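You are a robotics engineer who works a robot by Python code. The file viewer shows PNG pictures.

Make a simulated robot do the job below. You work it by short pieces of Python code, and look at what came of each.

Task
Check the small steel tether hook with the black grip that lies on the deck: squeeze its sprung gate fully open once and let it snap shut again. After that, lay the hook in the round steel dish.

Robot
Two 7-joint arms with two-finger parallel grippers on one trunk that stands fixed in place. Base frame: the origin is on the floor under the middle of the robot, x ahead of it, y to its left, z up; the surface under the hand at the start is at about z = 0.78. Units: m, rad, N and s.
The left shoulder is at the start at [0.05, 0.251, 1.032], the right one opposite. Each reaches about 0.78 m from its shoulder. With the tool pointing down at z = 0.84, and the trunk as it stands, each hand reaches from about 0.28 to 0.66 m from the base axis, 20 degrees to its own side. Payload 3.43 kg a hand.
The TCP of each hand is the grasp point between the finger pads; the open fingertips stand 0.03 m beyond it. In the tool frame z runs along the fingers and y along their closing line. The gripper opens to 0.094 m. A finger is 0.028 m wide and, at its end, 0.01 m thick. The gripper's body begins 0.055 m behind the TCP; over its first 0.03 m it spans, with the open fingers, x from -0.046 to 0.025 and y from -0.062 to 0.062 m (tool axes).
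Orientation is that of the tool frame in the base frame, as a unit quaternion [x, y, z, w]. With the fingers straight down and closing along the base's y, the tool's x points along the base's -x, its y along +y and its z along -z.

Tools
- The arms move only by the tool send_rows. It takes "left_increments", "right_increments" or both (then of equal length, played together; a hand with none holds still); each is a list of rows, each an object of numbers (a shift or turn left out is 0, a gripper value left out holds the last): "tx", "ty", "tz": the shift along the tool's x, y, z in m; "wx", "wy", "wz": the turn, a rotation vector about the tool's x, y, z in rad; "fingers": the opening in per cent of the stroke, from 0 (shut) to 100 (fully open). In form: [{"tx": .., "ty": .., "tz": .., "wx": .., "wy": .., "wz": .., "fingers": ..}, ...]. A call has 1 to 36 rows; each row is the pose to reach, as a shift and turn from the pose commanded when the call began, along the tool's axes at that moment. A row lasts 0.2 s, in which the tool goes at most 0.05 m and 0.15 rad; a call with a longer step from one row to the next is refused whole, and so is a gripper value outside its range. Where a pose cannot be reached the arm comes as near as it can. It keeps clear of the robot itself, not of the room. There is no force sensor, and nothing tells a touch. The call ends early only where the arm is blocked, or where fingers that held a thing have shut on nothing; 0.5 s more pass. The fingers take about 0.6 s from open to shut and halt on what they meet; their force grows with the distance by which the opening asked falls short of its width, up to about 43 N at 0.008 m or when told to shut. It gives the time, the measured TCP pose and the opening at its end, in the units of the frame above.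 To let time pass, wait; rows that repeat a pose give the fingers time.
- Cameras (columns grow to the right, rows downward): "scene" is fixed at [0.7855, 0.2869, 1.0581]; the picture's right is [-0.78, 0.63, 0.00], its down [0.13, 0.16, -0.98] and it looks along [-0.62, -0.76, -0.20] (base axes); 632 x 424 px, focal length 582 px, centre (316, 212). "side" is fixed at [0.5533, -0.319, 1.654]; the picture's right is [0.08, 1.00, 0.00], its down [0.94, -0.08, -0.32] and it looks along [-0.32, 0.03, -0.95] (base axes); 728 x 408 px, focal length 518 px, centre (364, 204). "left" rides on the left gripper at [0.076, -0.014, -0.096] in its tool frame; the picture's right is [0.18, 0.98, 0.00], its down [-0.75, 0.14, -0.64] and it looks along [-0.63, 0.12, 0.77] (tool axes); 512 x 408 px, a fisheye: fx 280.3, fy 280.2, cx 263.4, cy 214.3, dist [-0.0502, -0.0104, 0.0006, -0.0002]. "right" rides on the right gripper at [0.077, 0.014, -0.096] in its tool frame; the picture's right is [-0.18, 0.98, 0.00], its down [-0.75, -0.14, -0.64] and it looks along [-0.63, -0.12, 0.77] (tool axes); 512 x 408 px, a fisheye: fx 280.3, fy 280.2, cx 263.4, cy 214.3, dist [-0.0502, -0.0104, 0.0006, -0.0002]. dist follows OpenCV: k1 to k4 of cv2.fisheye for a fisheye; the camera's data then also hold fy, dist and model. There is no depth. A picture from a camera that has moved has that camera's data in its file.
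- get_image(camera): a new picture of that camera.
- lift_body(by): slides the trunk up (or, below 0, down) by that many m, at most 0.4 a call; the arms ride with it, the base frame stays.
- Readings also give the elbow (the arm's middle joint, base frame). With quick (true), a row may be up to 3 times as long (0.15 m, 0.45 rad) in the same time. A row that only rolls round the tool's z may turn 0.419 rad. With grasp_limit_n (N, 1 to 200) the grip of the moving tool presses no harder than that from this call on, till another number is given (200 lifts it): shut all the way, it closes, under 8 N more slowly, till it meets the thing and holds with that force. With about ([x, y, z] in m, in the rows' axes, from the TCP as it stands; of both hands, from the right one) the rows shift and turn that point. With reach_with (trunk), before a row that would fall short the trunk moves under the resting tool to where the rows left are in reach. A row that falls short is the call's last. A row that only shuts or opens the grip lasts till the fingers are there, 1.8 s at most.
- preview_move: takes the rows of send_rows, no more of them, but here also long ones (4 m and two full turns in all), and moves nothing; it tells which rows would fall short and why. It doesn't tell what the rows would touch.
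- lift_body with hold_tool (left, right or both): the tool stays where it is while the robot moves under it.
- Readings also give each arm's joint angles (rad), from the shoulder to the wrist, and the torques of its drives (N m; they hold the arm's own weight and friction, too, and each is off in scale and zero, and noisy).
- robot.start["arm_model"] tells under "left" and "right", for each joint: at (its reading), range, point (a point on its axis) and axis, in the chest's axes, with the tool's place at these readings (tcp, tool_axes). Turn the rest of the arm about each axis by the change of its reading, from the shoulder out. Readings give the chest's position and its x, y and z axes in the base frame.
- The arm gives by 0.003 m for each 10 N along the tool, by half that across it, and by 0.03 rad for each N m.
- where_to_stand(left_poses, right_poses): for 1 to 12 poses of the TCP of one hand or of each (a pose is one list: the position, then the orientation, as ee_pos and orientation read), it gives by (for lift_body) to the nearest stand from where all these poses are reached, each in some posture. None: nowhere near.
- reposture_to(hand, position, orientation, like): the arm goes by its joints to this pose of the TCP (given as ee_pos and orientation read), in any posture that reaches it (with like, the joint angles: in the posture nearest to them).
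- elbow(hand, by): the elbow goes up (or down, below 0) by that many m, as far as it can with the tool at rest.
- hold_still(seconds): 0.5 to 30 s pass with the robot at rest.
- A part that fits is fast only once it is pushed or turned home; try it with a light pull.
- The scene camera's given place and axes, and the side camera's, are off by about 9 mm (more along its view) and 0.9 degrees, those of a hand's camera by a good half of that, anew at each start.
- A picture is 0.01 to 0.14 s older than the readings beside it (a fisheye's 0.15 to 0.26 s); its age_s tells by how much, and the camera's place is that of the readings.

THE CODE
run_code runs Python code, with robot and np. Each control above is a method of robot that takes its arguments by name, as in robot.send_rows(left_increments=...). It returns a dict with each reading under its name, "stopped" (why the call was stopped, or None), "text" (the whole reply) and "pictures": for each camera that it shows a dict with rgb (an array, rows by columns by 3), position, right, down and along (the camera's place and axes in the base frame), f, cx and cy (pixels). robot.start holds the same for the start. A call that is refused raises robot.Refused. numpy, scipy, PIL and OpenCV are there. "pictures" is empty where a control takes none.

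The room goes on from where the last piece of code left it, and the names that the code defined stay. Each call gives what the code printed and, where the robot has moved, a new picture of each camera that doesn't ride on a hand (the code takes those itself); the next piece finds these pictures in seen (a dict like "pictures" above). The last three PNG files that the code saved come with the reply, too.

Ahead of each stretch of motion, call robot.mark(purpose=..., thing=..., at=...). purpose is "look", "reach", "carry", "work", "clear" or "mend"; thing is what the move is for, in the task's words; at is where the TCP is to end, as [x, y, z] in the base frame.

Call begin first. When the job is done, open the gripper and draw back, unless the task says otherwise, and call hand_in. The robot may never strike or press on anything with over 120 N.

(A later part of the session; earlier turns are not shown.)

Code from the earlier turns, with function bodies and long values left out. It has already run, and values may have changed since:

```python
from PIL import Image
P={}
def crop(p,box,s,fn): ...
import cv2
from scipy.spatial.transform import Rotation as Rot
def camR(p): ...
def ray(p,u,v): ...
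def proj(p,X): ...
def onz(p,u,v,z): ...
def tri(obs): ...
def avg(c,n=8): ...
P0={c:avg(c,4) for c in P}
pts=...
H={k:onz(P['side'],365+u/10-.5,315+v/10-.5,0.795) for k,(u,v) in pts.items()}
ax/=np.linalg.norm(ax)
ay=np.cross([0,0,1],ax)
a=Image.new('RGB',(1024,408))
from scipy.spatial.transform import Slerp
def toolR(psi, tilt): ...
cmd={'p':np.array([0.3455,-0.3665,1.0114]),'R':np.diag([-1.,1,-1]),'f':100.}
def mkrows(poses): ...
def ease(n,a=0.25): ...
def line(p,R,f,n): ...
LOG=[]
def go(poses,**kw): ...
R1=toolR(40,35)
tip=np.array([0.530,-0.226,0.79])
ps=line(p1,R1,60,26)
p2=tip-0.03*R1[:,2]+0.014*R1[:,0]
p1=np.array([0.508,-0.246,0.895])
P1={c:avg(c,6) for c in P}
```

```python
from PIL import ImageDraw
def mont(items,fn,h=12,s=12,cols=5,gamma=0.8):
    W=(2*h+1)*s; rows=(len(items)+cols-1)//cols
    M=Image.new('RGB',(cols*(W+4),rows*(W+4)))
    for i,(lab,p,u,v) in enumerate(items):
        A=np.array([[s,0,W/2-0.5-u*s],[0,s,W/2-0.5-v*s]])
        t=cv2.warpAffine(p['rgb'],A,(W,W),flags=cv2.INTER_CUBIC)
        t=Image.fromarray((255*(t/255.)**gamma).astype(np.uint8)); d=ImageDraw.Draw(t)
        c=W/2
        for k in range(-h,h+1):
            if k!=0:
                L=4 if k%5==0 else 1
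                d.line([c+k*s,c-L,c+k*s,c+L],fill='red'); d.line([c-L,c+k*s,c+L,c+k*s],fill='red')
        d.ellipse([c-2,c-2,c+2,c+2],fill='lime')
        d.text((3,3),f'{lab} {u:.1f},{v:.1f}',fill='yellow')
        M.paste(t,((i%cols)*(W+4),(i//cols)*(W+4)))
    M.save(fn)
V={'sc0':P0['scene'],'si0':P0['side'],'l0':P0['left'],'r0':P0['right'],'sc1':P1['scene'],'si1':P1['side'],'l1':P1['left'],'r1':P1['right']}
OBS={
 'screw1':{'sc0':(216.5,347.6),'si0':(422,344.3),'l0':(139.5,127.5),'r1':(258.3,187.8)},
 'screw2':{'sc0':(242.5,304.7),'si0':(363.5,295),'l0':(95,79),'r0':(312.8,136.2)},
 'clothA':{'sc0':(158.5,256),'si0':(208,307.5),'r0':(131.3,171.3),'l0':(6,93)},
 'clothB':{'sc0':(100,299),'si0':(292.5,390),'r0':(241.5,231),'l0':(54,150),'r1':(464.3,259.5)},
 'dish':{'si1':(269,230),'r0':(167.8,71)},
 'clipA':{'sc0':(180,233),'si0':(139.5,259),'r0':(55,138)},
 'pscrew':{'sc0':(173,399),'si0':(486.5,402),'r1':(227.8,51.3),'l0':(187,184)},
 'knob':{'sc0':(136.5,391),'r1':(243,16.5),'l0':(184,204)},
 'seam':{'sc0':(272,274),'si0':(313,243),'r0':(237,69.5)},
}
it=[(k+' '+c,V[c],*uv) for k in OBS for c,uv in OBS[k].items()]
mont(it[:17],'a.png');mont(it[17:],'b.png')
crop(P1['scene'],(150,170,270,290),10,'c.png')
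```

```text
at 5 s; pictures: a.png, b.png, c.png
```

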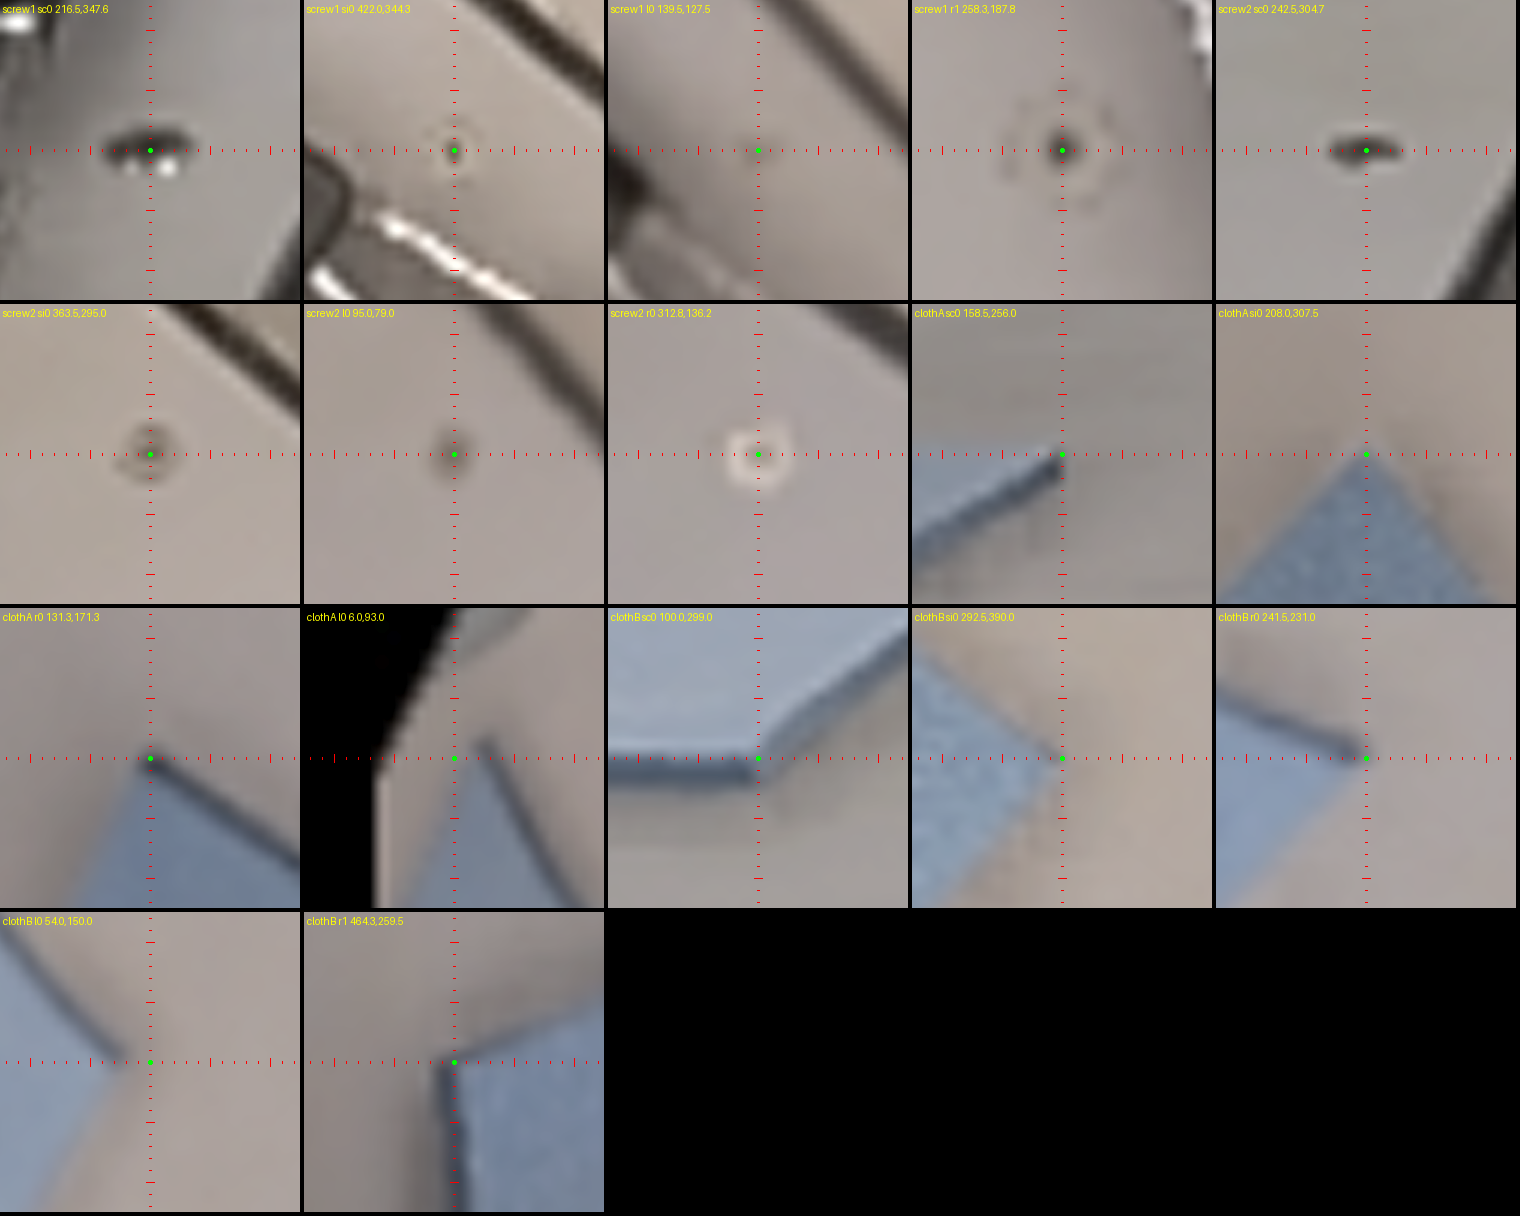

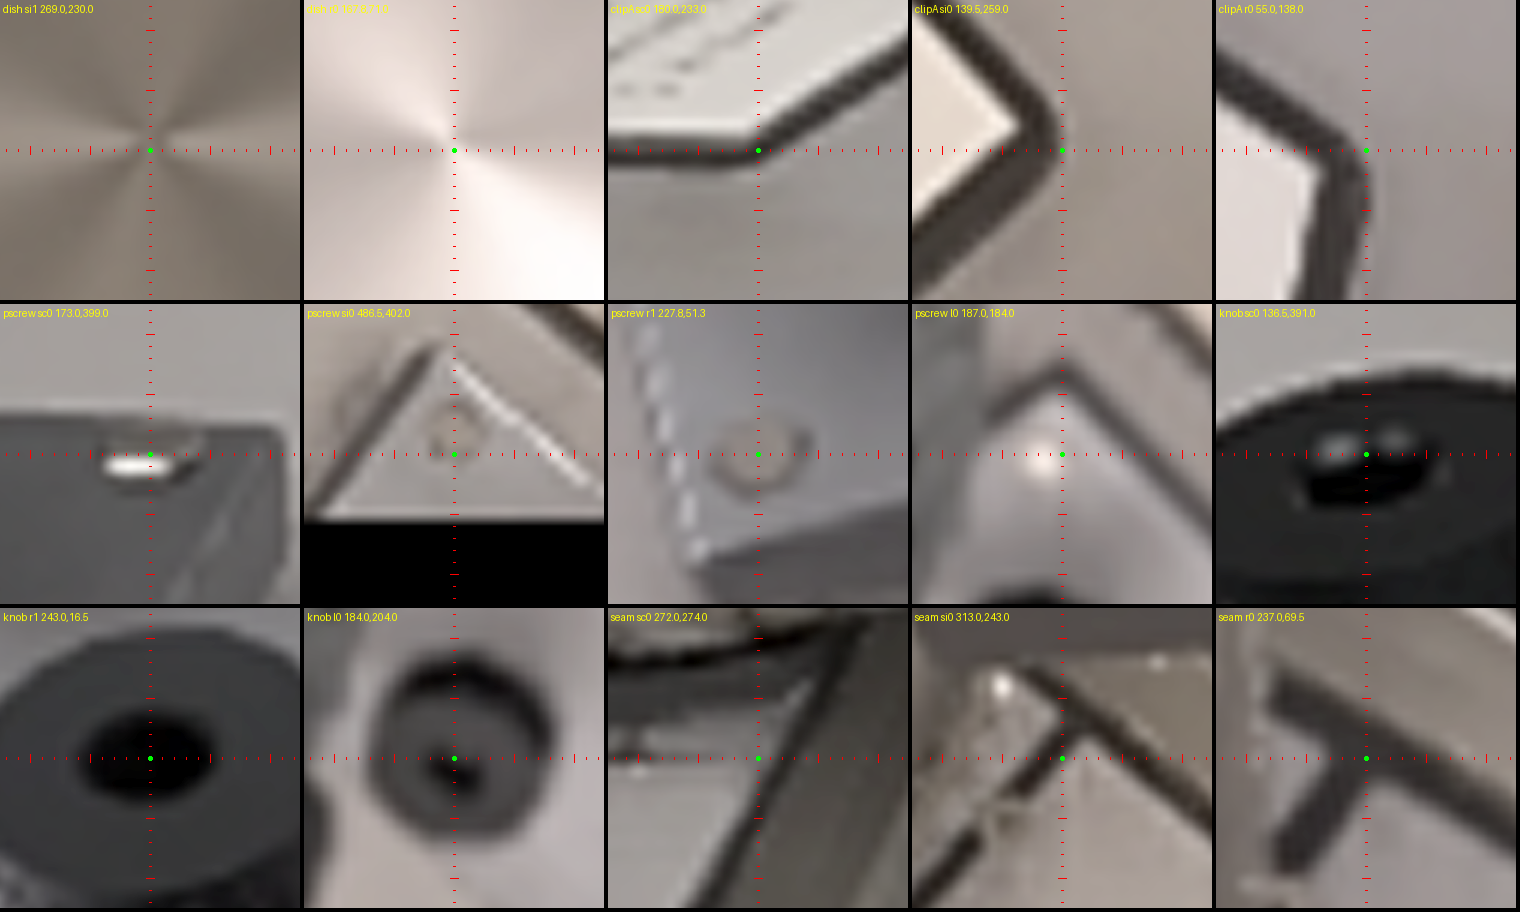

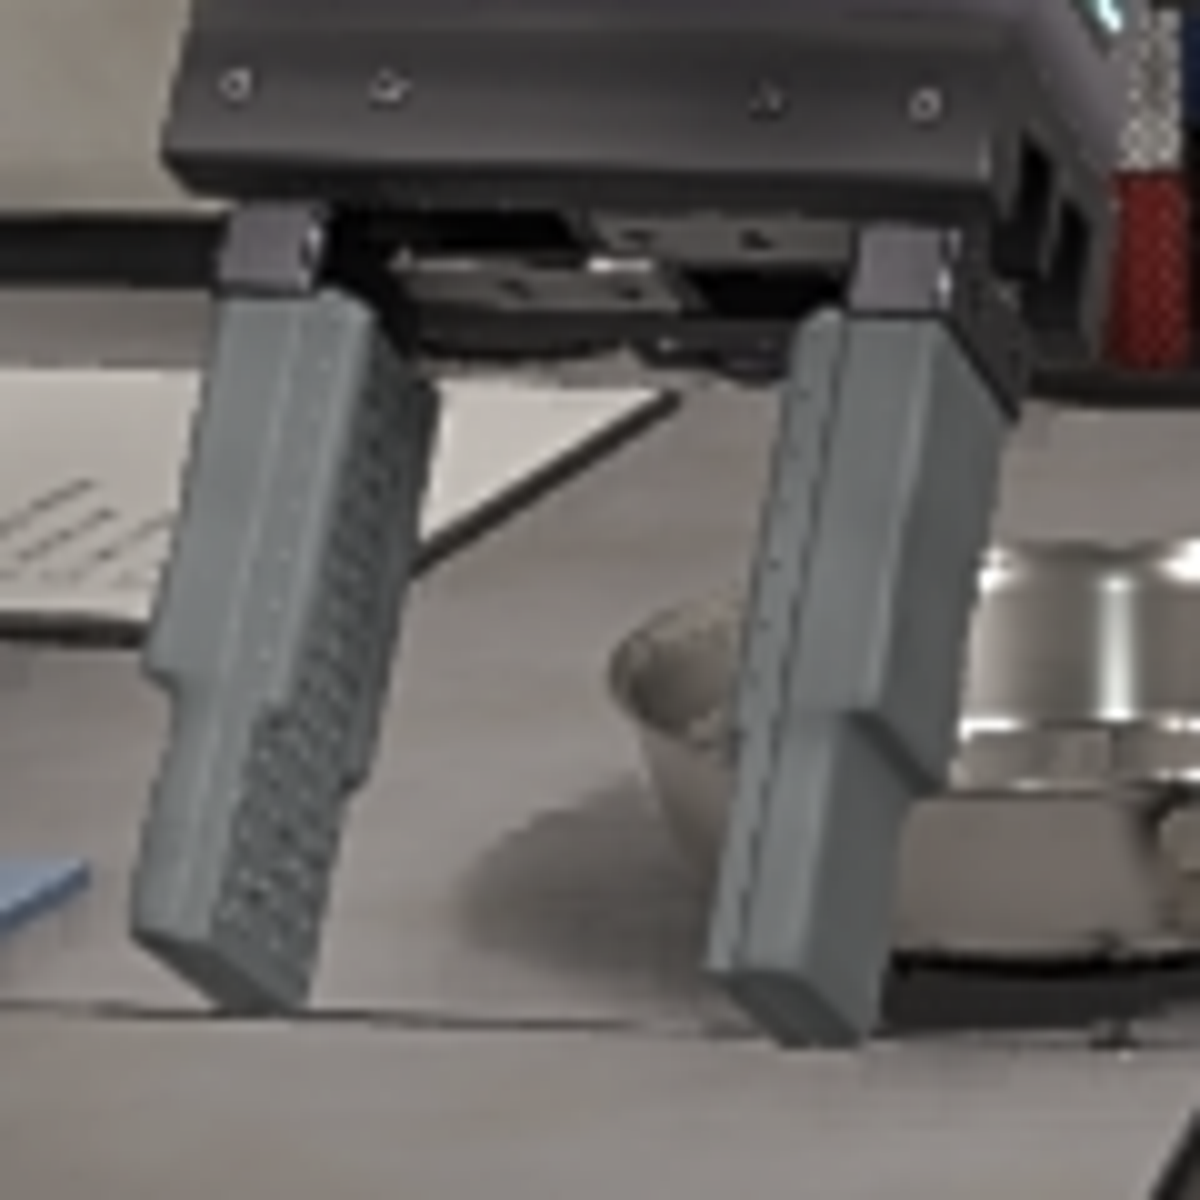

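```python
OBS={
 'screw1':{'sc0':(216.5,347.5),'si0':(422,344.4),'l0':(139.5,127.5),'r1':(258.4,187.8)},
 'screw2':{'sc0':(242.4,304.7),'si0':(363.5,295),'l0':(95,79),'r0':(312.9,136.3)},
 'clothA':{'sc0':(158.7,255.8),'si0':(208,307.3),'r0':(130.8,172.0),'l0':(8,92)},
 'clothB':{'sc0':(99.8,298.6),'si0':(292.5,390),'r0':(241.5,232),'l0':(51.7,150.3),'r1':(464.3,259.2)},
 'dish':{'si1':(269,229.3),'r0':(167.7,70.7)},
 'paperA':{'sc0':(179.3,231.8),'si0':(136.3,257),'r0':(51.3,139.5)},
 'pscrew':{'sc0':(173,398.7),'si0':(486.5,400.3),'r1':(227.6,51.1),'l0':(185.4,184.3)},
 'knob':{'sc0':(136.6,392.2),'r1':(242.8,16.3),'l0':(184.2,205.3)},
 'seam':{'sc0':(274,274.2),'si0':(314.2,240),'r0':(237,68.8)},
}
# tool pose implied by the hand camera's data
CT=np.array([0.077,0.014,-0.096])
p=P1['right']; RC=R1.T@camR(p); print(RC, R1.T@(p['position']-p1))
p=P0['right']; R0=np.diag([-1.,1,-1]); print(R0.T@camR(p), R0.T@(p['position']-np.array([0.3455,-0.3665,1.0114])))
T={'0':(np.array([0.3455,-0.3665,1.0114]),R0,0.094),'1':(p1,R1,0.0528),'L':(np.array([0.4010,-0.0403,1.0825]),R0,0.094)}
it=[]
for view,t in [('r0','0'),('r1','1'),('sc1','1'),('sc0','0'),('sc0','L'),('l0','L')]:
    pp,RR,w=T[t]
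    for sy in (1,-1):
        for sx in ((1,) if view[0]!='s' else (1,-1)):
            uv=proj(V[view],pp+RR@np.array([sx*0.012,sy*w/2,0.03]))[0].round()
            it.append((f'{view} {t} x{sx} y{sy}',V[view],*uv))
mont(it,'a.png',h=18,s=8)
```

```text
[[-0.1869 -0.7509 -0.6334]
 [ 0.9824 -0.1438 -0.1194]
 [-0.0015 -0.6446  0.7645]] [ 0.0759  0.0143 -0.0959]
[[-0.1838 -0.7543 -0.6303]
 [ 0.983  -0.1413 -0.1176]
 [-0.0003 -0.6411  0.7674]] [ 0.0774  0.0139 -0.0962]
at 5 s; pictures: a.png
```

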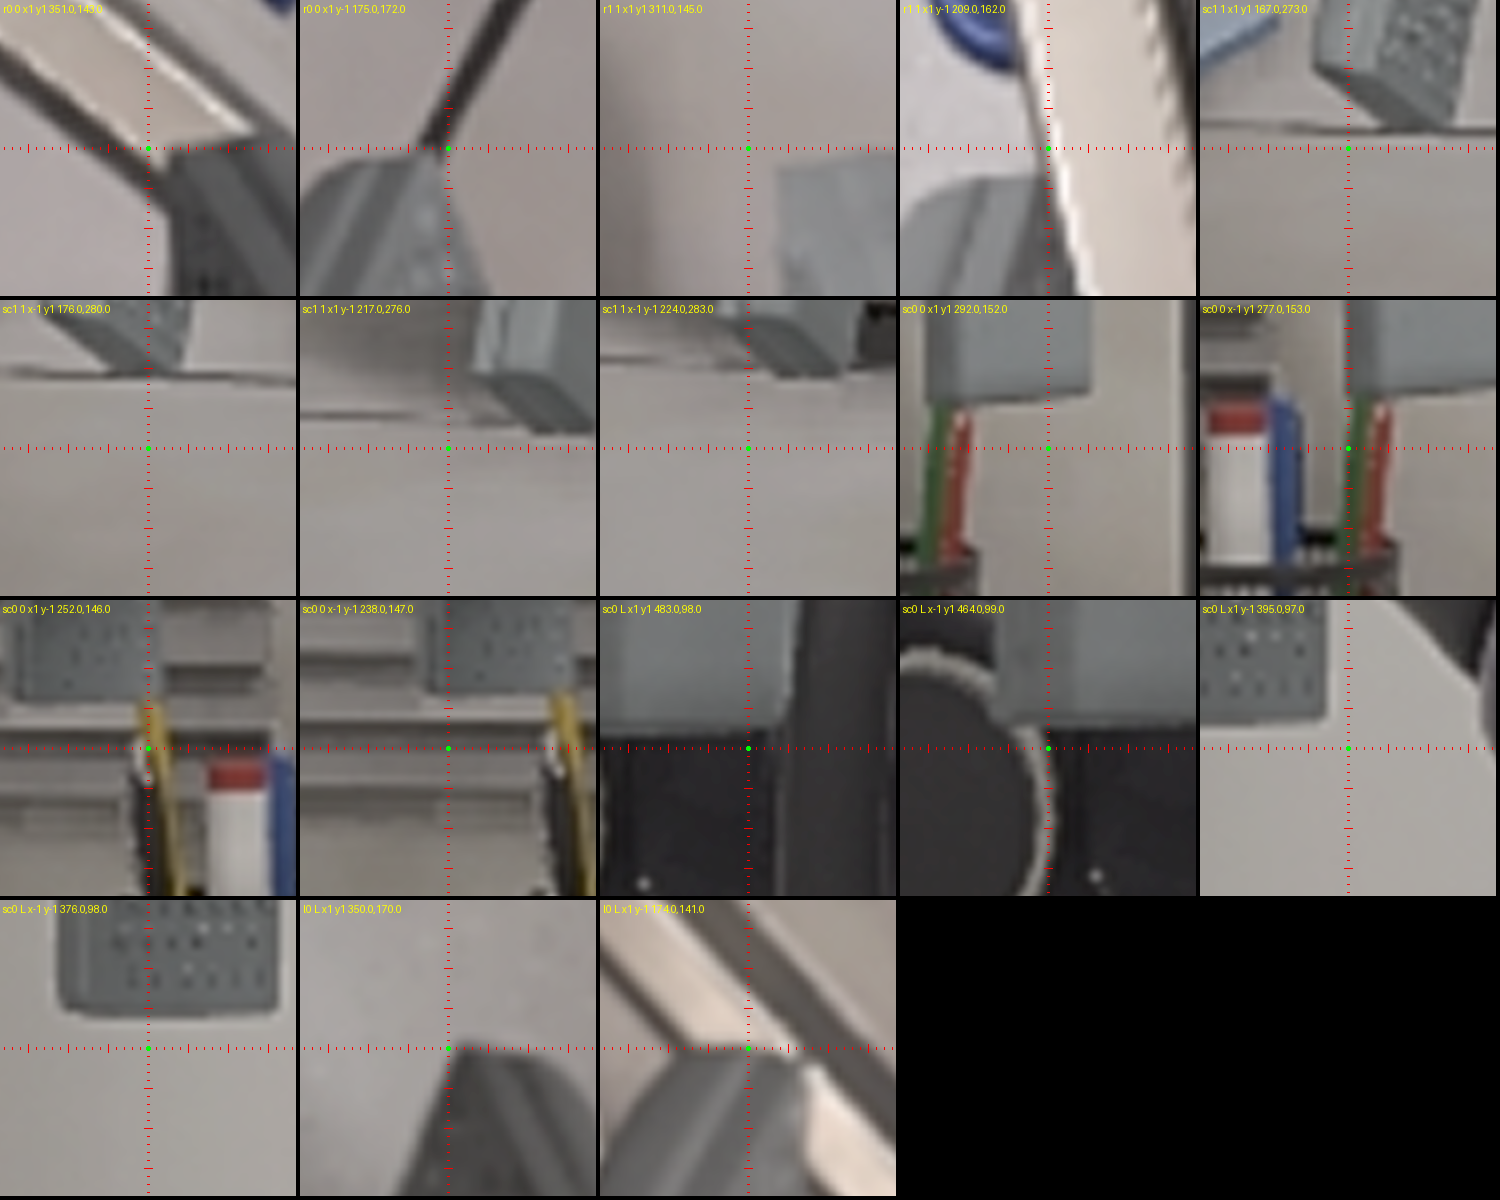

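```python
from scipy.optimize import least_squares
RC=R0.T@camR(P0['right'])
def tool_from_cam(p):
    R=camR(p)@RC.T; return p['position']-R@CT,R
print(tool_from_cam(P1['right'])[0],tool_from_cam(P0['right'])[0], Rot.from_matrix(tool_from_cam(P1['right'])[1]@R1.T).as_rotvec())
T={'0':(*tool_from_cam(P0['right']),0.094),'1':(*tool_from_cam(P1['right']),0.0528),'L':(np.array([0.4010,-0.0400,1.0825]),R0,0.094)}
FO=[('r0','0',1,1,353.3,143.3),('r0','0',1,-1,173.3,172.5),('r1','1',1,1,314.5,147.5),('r1','1',1,-1,209,165.3),
('sc1','1',1,1,170.7,264),('sc1','1',-1,1,179.8,271),('sc1','1',1,-1,219.8,266.5),('sc1','1',-1,-1,227.8,274.2),
('sc0','0',-1,1,276.8,146),('sc0','0',1,-1,253.5,140),('sc0','L',1,-1,392.5,93.5),('sc0','L',-1,1,458,96),('l0','L',1,1,351,169.3),('l0','L',1,-1,180.5,142.5)]
TO={'b1':[('sc1','1',173.1,177.7),('r1','1',419.8,289.8)],'b2':[('sc1','1',188.5,178.2),('r1','1',349.2,305.5)],'b3':[('sc1','1',226.1,179.5),('r1','1',166.2,320.8)],'b4':[('sc1','1',242.1,179.9),('r1','1',112.2,318.8)]}
def BA(verbose=True):
    tk=list(T);wk=list(OBS)
    x0=np.r_[np.zeros(24+6*len(tk)),0.012,0.,0.02,-0.06,0.044,0.024,np.concatenate([tri([(V[c],*uv) for c,uv in OBS[k].items()])[0] for k in wk])]
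    o=24+6*len(tk)
    def unpack(x):
        TT={}
        for i,k in enumerate(tk):
            d=x[24+6*i:30+6*i]; TT[k]=(T[k][0]+d[:3],Rot.from_rotvec(d[3:]).as_matrix()@T[k][1],T[k][2])
        C={}
        for v,p in V.items():
            ci=0 if v[:2]=='sc' else 1 if v[:2]=='si' else 2 if v[0]=='l' else 3
            pos,R=p['position'],camR(p)
            if ci==3: tp,tR,_=TT[v[1:]]; pos,R=tp+tR@CT,tR@RC
            d=x[6*ci:6*ci+6]; q=dict(p); q['position']=pos+R@d[:3]; R=R@Rot.from_rotvec(d[3:]).as_matrix()
            q['right'],q['down'],q['along']=R.T; C[v]=q
        return C,TT,{k:x[o+6+3*i:o+9+3*i] for i,k in enumerate(wk)}
    def res(x,lab=None):
        C,TT,W=unpack(x); r=[]
        def add(n,e,s):
            r.append(e/s)
            if lab is not None: lab.append((n,e.round(1)))
        for ci in range(4):
            s=1 if ci<2 else .6
            r.append(x[6*ci:6*ci+6]/(s*np.array([.006,.006,.01,.01,.01,.01])))
        for i in range(len(tk)): r.append(x[24+6*i:30+6*i]/np.array([.0006]*3+[.002]*3))
        r.append(np.array([(x[o]-.012)/.002,x[o+1]/.0005,(W['screw1'][2]-W['screw2'][2])/.0002,(W['screw1'][2]-W['seam'][2]-.0005)/.0007]))
        for k in wk:
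            for c,uv in OBS[k].items(): add(k+c,proj(C[c],W[k])[0]-uv,.35 if 'screw' in k else .6)
        for v,t,sx,sy,u,vv in FO:
            tp,tR,w=TT[t]; add(f'f{v}{t}{sx}{sy}',proj(C[v],tp+tR@np.array([sx*x[o],sy*(w/2+x[o+1]),.03]))[0]-[u,vv],.6)
        for k,y in zip(TO,[x[o+4],x[o+5],-x[o+5],-x[o+4]]):
            for v,t,u,vv in TO[k]:
                tp,tR,w=TT[t]; add(k+v,proj(C[v],tp+tR@np.array([x[o+2],y,x[o+3]]))[0]-[u,vv],.6)
        return np.concatenate(r)
    s=least_squares(res,x0,x_scale=.001,loss='soft_l1',f_scale=2)
    sd=np.sqrt(np.diag(np.linalg.inv(s.jac.T@s.jac)))
    lab=[];res(s.x,lab)
    C,TT,W=unpack(s.x)
    if verbose:
        print('cost',s.cost,[(n,e) for n,e in lab if abs(e).max()>.9]);print(s.x[:o].reshape(-1,6),s.x[o:o+6])
        for i,k in enumerate(wk): print(k,W[k],sd[o+6+3*i:o+9+3*i])
    return C,TT,W
C,TT,W=BA()
crop(P1['right'],(225,105,335,275),8,'r.png')
```

```text
[ 0.507  -0.2469  0.8944] [ 0.3451 -0.3666  1.0116] [-0.0018  0.0045 -0.0028]
cost 13.786339090985216 []
[[-0.0001 -0.0023 -0.0165 -0.0161  0.0012  0.0019]
 [-0.0018  0.0009  0.0008  0.0009 -0.0036  0.0072]
 [-0.0019  0.0003 -0.0078 -0.0027 -0.0001  0.0066]
 [-0.0022 -0.0015  0.0006 -0.0003  0.0109 -0.0007]
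 [-0.0001  0.     -0.0001  0.0005  0.0001 -0.0002]
 [-0.0002  0.      0.0002 -0.0006 -0.0001  0.0012]
 [ 0.0002 -0.     -0.0002 -0.0003 -0.      0.0004]] [ 0.0132  0.0007  0.0241 -0.0642  0.0393  0.0216]
screw1 [ 0.5079 -0.2271  0.7797] [0.0006 0.0005 0.0008]
screw2 [ 0.4198 -0.3149  0.7797] [0.0006 0.0007 0.0008]
clothA [ 0.4179 -0.5737  0.7852] [0.001  0.0015 0.0014]
clothB [ 0.5601 -0.4395  0.7856] [0.0008 0.001  0.0011]
dish [ 0.2949 -0.4673  0.7941] [0.001  0.0014 0.0034]
paperA [ 0.3209 -0.6972  0.7851] [0.0014 0.0022 0.0018]
pscrew [ 0.6011 -0.1391  0.7924] [0.0008 0.0006 0.0008]
knob [ 0.6334 -0.138   0.8107] [0.0009 0.0008 0.0009]
seam [ 0.3163 -0.3915  0.7792] [0.0009 0.0009 0.0009]
at 5 s; pictures: r.png
```

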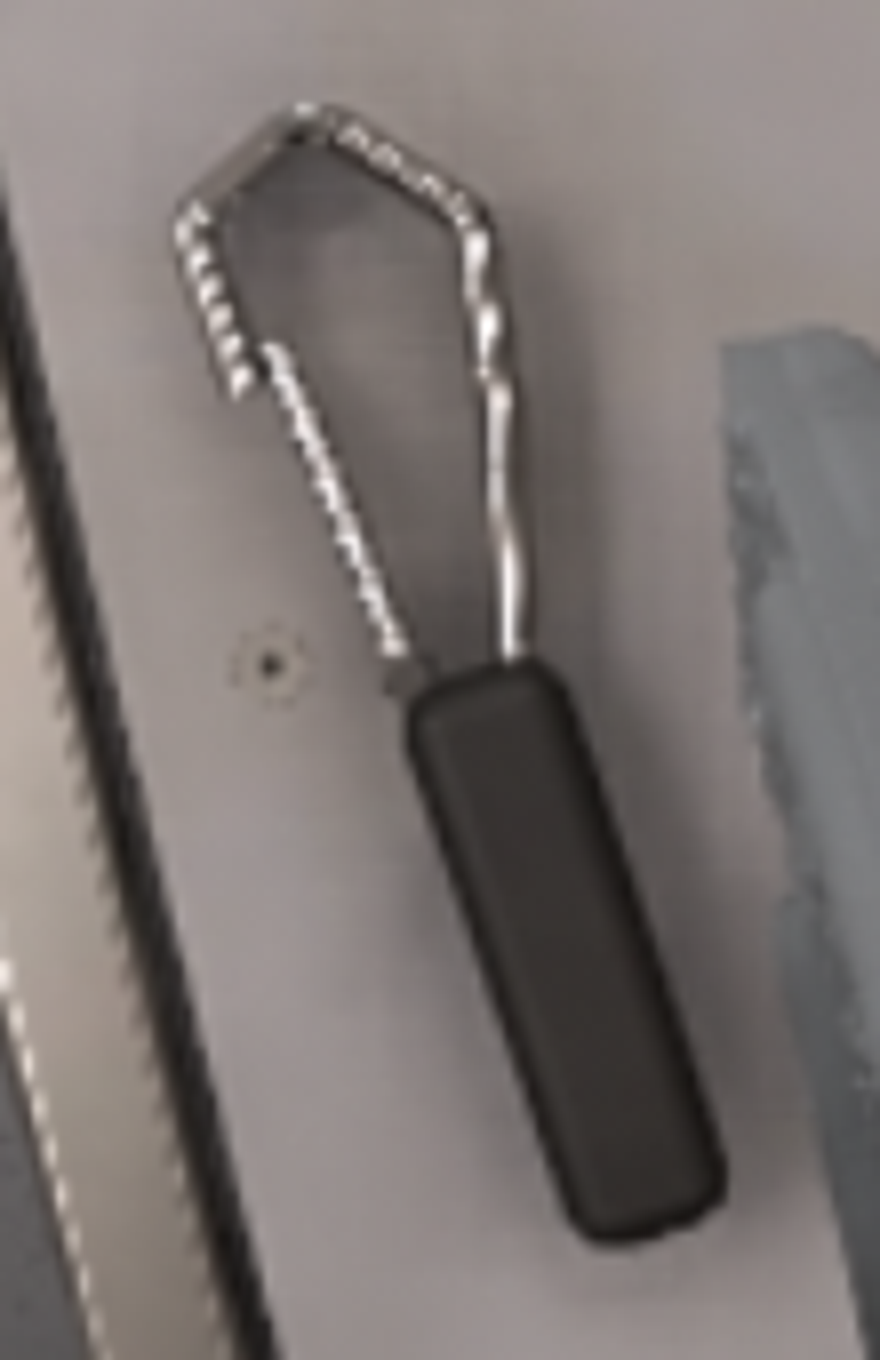

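```python
def rr(u,v): return (225+u/8-.5,105+v/8-.5)
def ss(u,v): return (150+u/10-.5,295+v/10-.5)
def ll(u,v): return (85+u/10-.5,95+v/10-.5)
def ii(u,v): return (365+u/10-.5,315+v/10-.5)
HO={'n4':{'r1':rr(474,222),'sc0':ss(268,608),'l0':ll(568,622),'si0':ii(660,625)},
'n3':{'r1':rr(308,120),'sc0':ss(365,682),'l0':ll(683,635),'si0':ii(790,620)},
'n2':{'r1':rr(195,218),'sc0':ss(520,655),'l0':ll(697,550),'si0':ii(797,503)},
'hinge':{'r1':rr(408,680),'sc0':ss(550,432),'l0':ll(458,392),'si0':ii(497,348)}}
for k in HO: print(k,tri([(C[c],*uv) for c,uv in HO[k].items()]))
print('grip top front',tri([(C['r1'],*rr(483,700)),(C['sc0'],*ss(505,360))]))
print('grip top end',tri([(C['r1'],*rr(650,1205)),(C['sc0'],*ss(588,165))]))
crop(P1['side'],(210,170,330,280),10,'si.png')
crop(P0['scene'],(160,300,230,375),14,'sc.png')
```

```text
n4 (array([ 0.5586, -0.2214,  0.7884]), [0.0004, 0.0005, 0.0007, 0.001])
n3 (array([ 0.5592, -0.2004,  0.7881]), [0.0009, 0.0013, 0.0005, 0.0013])
n2 (array([ 0.543 , -0.1967,  0.7878]), [0.0015, 0.0006, 0.0012, 0.0003])
hinge (array([ 0.515 , -0.2409,  0.7885]), [0.0006, 0.0003, 0.0005, 0.0004])
grip top front (array([ 0.5167, -0.248 ,  0.7947]), [0.0003, 0.0003])
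grip top end (array([ 0.4828, -0.2895,  0.7959]), [0.0002, 0.0002])
at 5 s; pictures: si.png, sc.png
```

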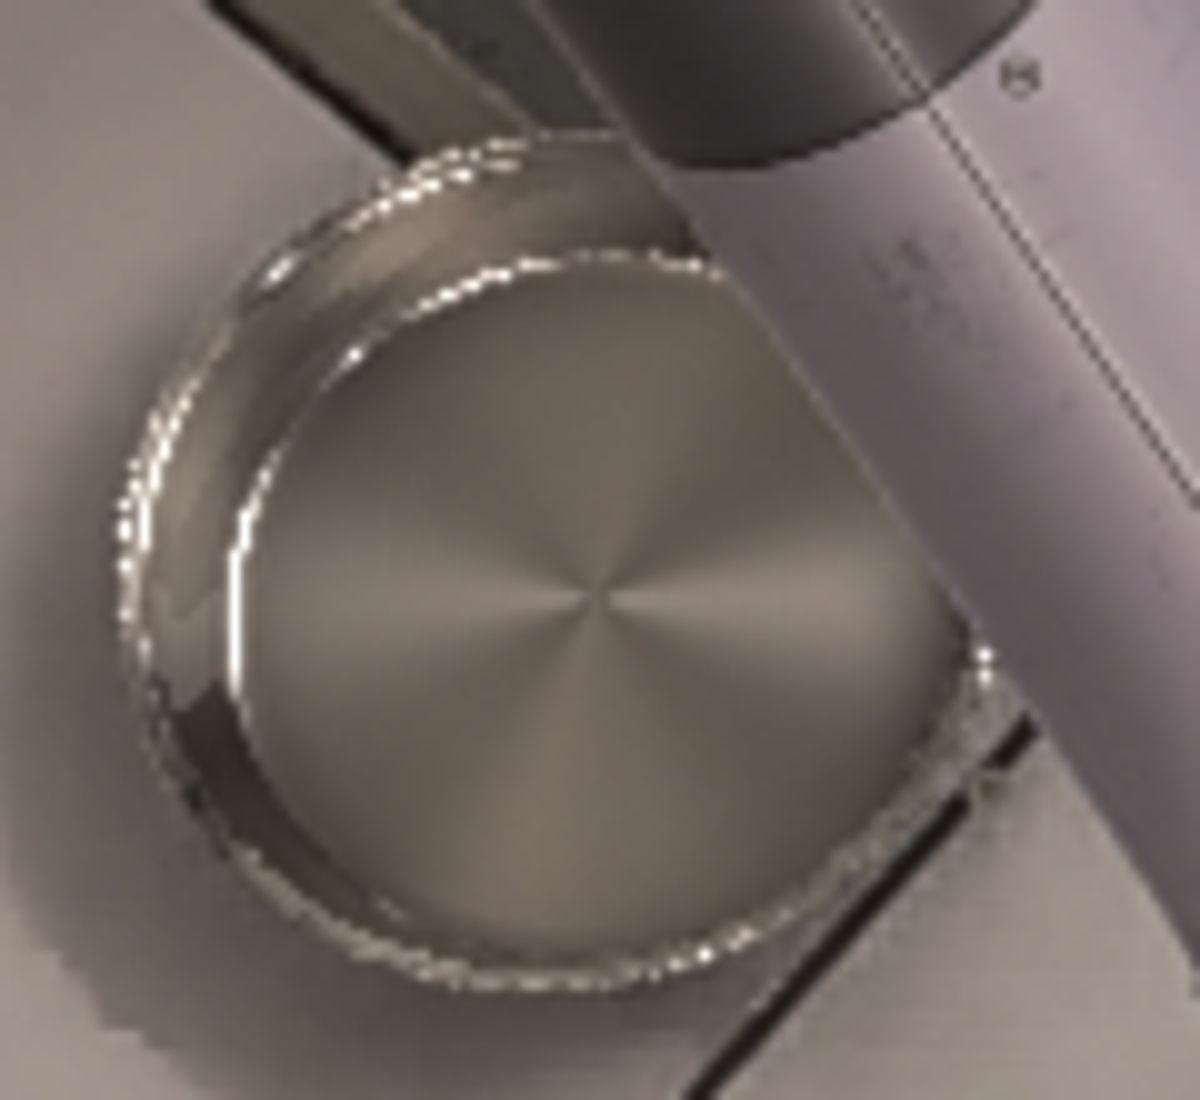

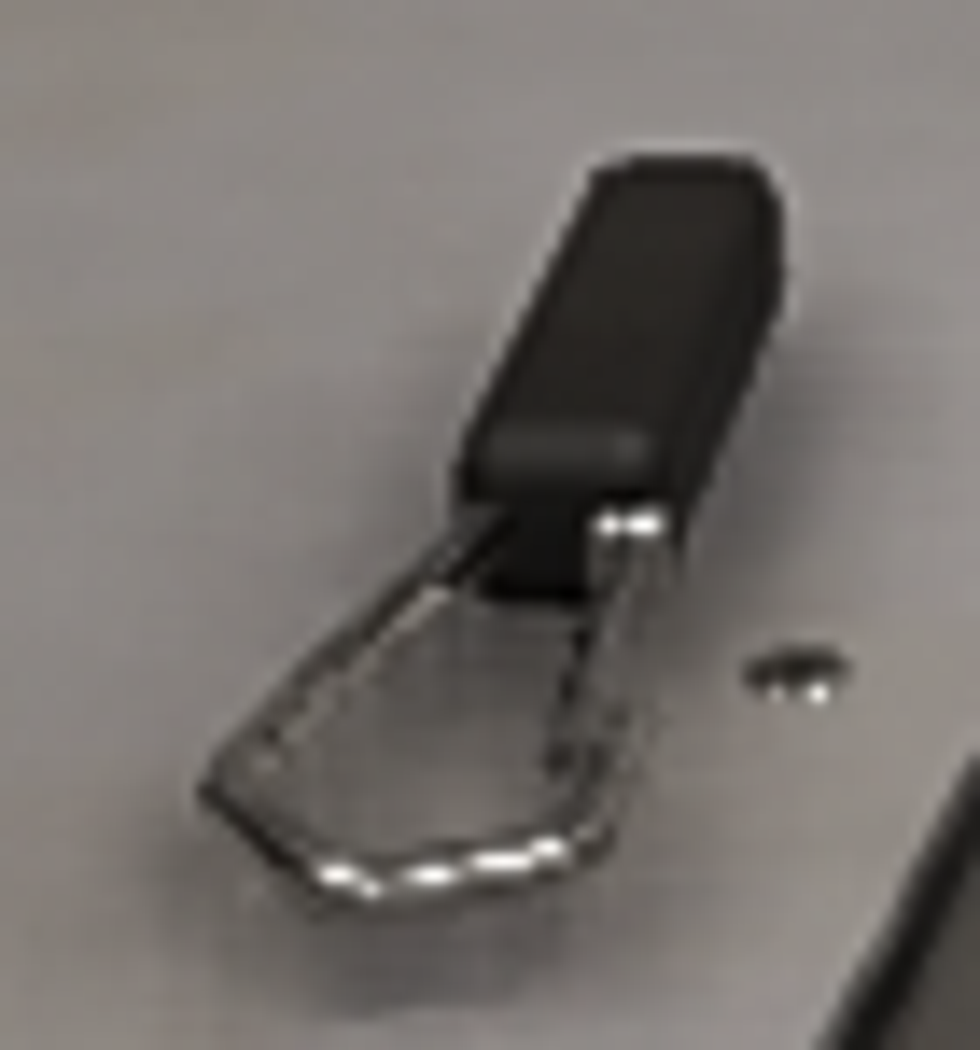

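```python
def ortho(p,O,psi,z,xr,yr,s=10,fn=None,marks=[],grid=True):
    a=np.array([np.cos(np.radians(psi)),np.sin(np.radians(psi)),0]);b=np.cross([0,0,1],a)
    xs=np.arange(xr[0],xr[1],1/s);ys=np.arange(yr[1],yr[0],-1/s)
    X,Y=np.meshgrid(xs,ys); Q=np.array([O[0],O[1],z])+X.reshape(-1,1)*a/1000+Y.reshape(-1,1)*b/1000
    uv=proj(p,Q).reshape(*X.shape,2).astype(np.float32)
    im=Image.fromarray(cv2.remap(p['rgb'],uv[...,0],uv[...,1],cv2.INTER_CUBIC)); d=ImageDraw.Draw(im)
    f=lambda x,y:((x-xr[0])*s,(yr[1]-y)*s)
    if grid:
        for x in range(xr[0]//10*10,xr[1]+1,10):
            d.text((f(x,0)[0],2),str(x),fill='yellow')
            for y in range(yr[0]//10*10,yr[1]+1,10):
                u,v=f(x,y); d.line([u-3,v,u+3,v],fill='cyan');d.line([u,v-3,u,v+3],fill='cyan')
                d.text((2,v),str(y),fill='yellow')
    for m in marks:
        d.line([f(*(((q-O)@np.array([a,b]).T)*1000)) for q in m],fill='red')
    if fn: im.save(fn)
    return im
O=np.array([0.5188,-0.2455,0.7878]);PSI=50.5
ortho(C['r1'],O,PSI,0.7878,(-70,75),(-35,45),10,'a.png')
ortho(C['si0'],O,PSI,0.7878,(-70,75),(-35,45),10,'b.png')
```

```text
at 5 s; pictures: a.png, b.png
```

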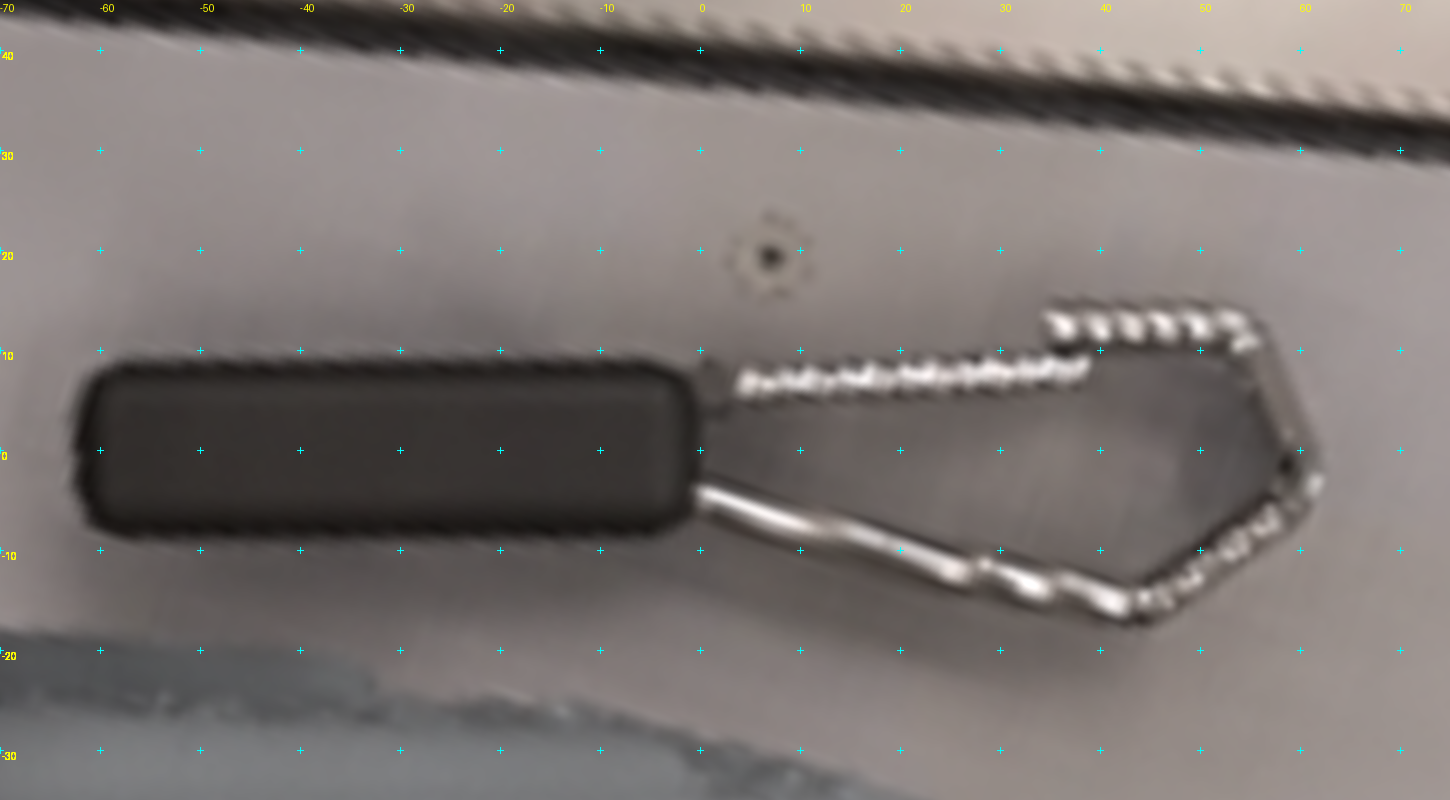

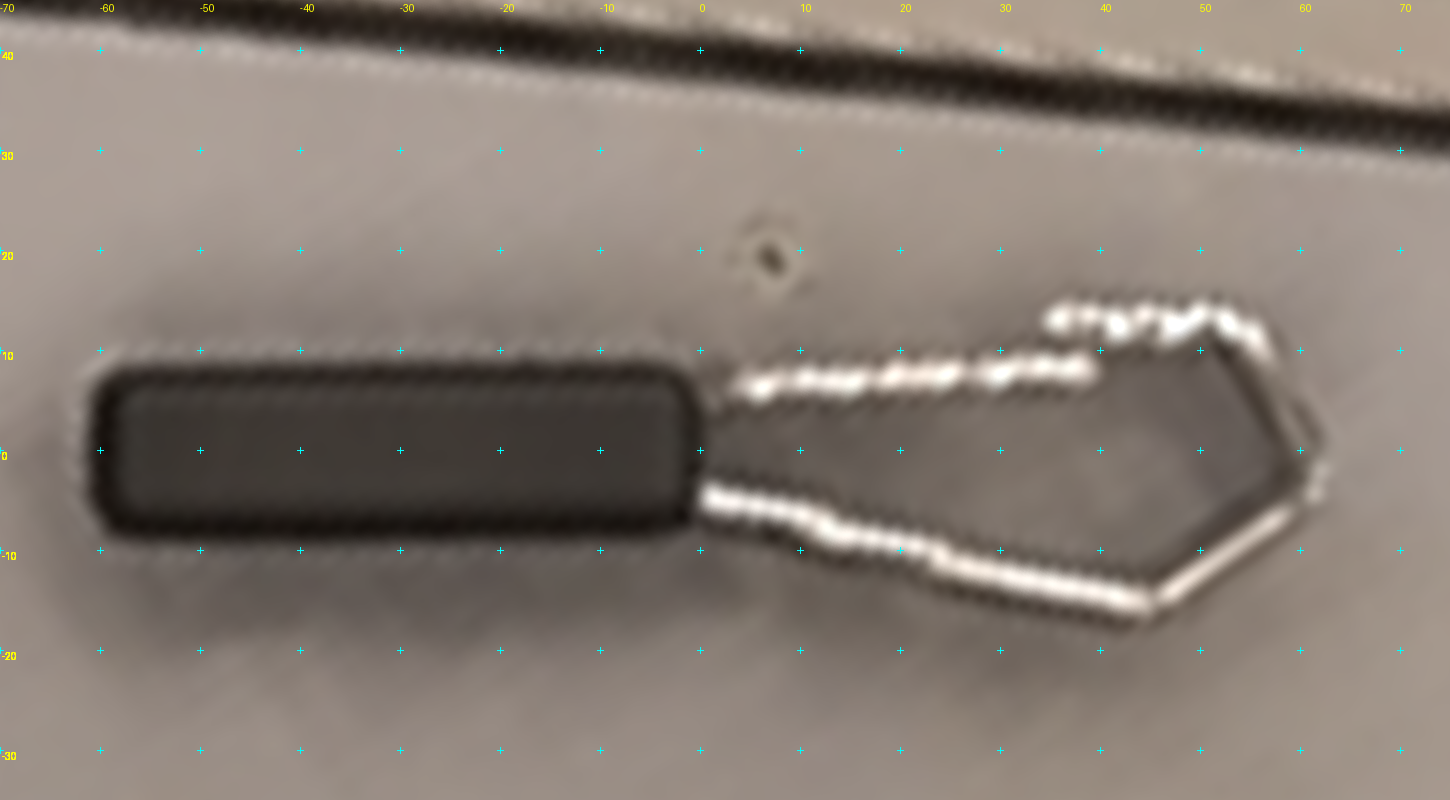

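```python
PP=38.5;R2=toolR(PP,40)
du=np.array([np.cos(np.radians(PP)),np.sin(np.radians(PP)),0]);dv=np.cross([0,0,1],du)
corner=O+du*0.018+dv*0.002;corner[2]=0.7813
p2=corner-R2@np.array([-0.0132,0,0.03]);print(p2)
robot.mark(purpose='reach',thing="tether hook's sprung gate",at=p2.tolist())
r=go(line(p2+np.array([0,0,0.016])-du*0.003,R2,40,9))
def snap(k,r):
    Pk={c:avg(c,6) for c in ['scene','side','right']}
    V['sc'+k]=Pk['scene'];V['si'+k]=Pk['side'];V['r'+k]=Pk['right']
    T[k]=(*tool_from_cam(Pk['right']),r['right_gripper_width']); print('cam tool',T[k][0],Rot.from_matrix(T[k][1]@cmd['R'].T).as_rotvec())
def predmont(k,keys,fn):
    it=[]
    for w in keys:
        uv=proj(C['r'+k],W[w])[0]
        if 0<uv[0]<512 and 0<uv[1]<408: it.append((w,V['r'+k],*uv))
    pp,RR,w=T[k]
    for view in ['r'+k,'sc'+k]:
        for sy in (1,-1):
            for sx in ((1,) if view[0]!='s' else (1,-1)):
                it.append((f'{view} x{sx} y{sy}',V[view],*proj(C[view],pp+RR@np.array([sx*0.0132,sy*(w/2+.0007),0.03]))[0]))
    for b,y in zip(TO,[.0393,.0216,-.0216,-.0393]): it.append((b,V['sc'+k],*proj(C['sc'+k],pp+RR@np.array([.0241,y,-.0642]))[0]))
    mont(it,fn)
snap('2',r);C,TT,W=BA(False)
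predmont('2',['screw1','pscrew','clothB','knob'],'a.png')
crop(V['r2'],(0,0,512,408),3,'r.png')
```

```text
[ 0.5245 -0.2384  0.8128]
stopped None cmd [ 0.5221 -0.2403  0.8288] meas [0.5222, -0.2406, 0.8272] rot err [-0.0049 -0.002  -0.0014] w 0.0381
[-0.881, 2.478, 0.354, 1.841, -0.942, 0.101, -0.176] [11.33, 2.48, 4.85, -2.05, -0.02, -0.55, 0.01] [0.0, -0.0005, 1.0326]
cam tool [ 0.5236 -0.2417  0.8277] [-0.0044  0.0007 -0.0032]
at 7 s; pictures: scene, side, a.png, r.png
```

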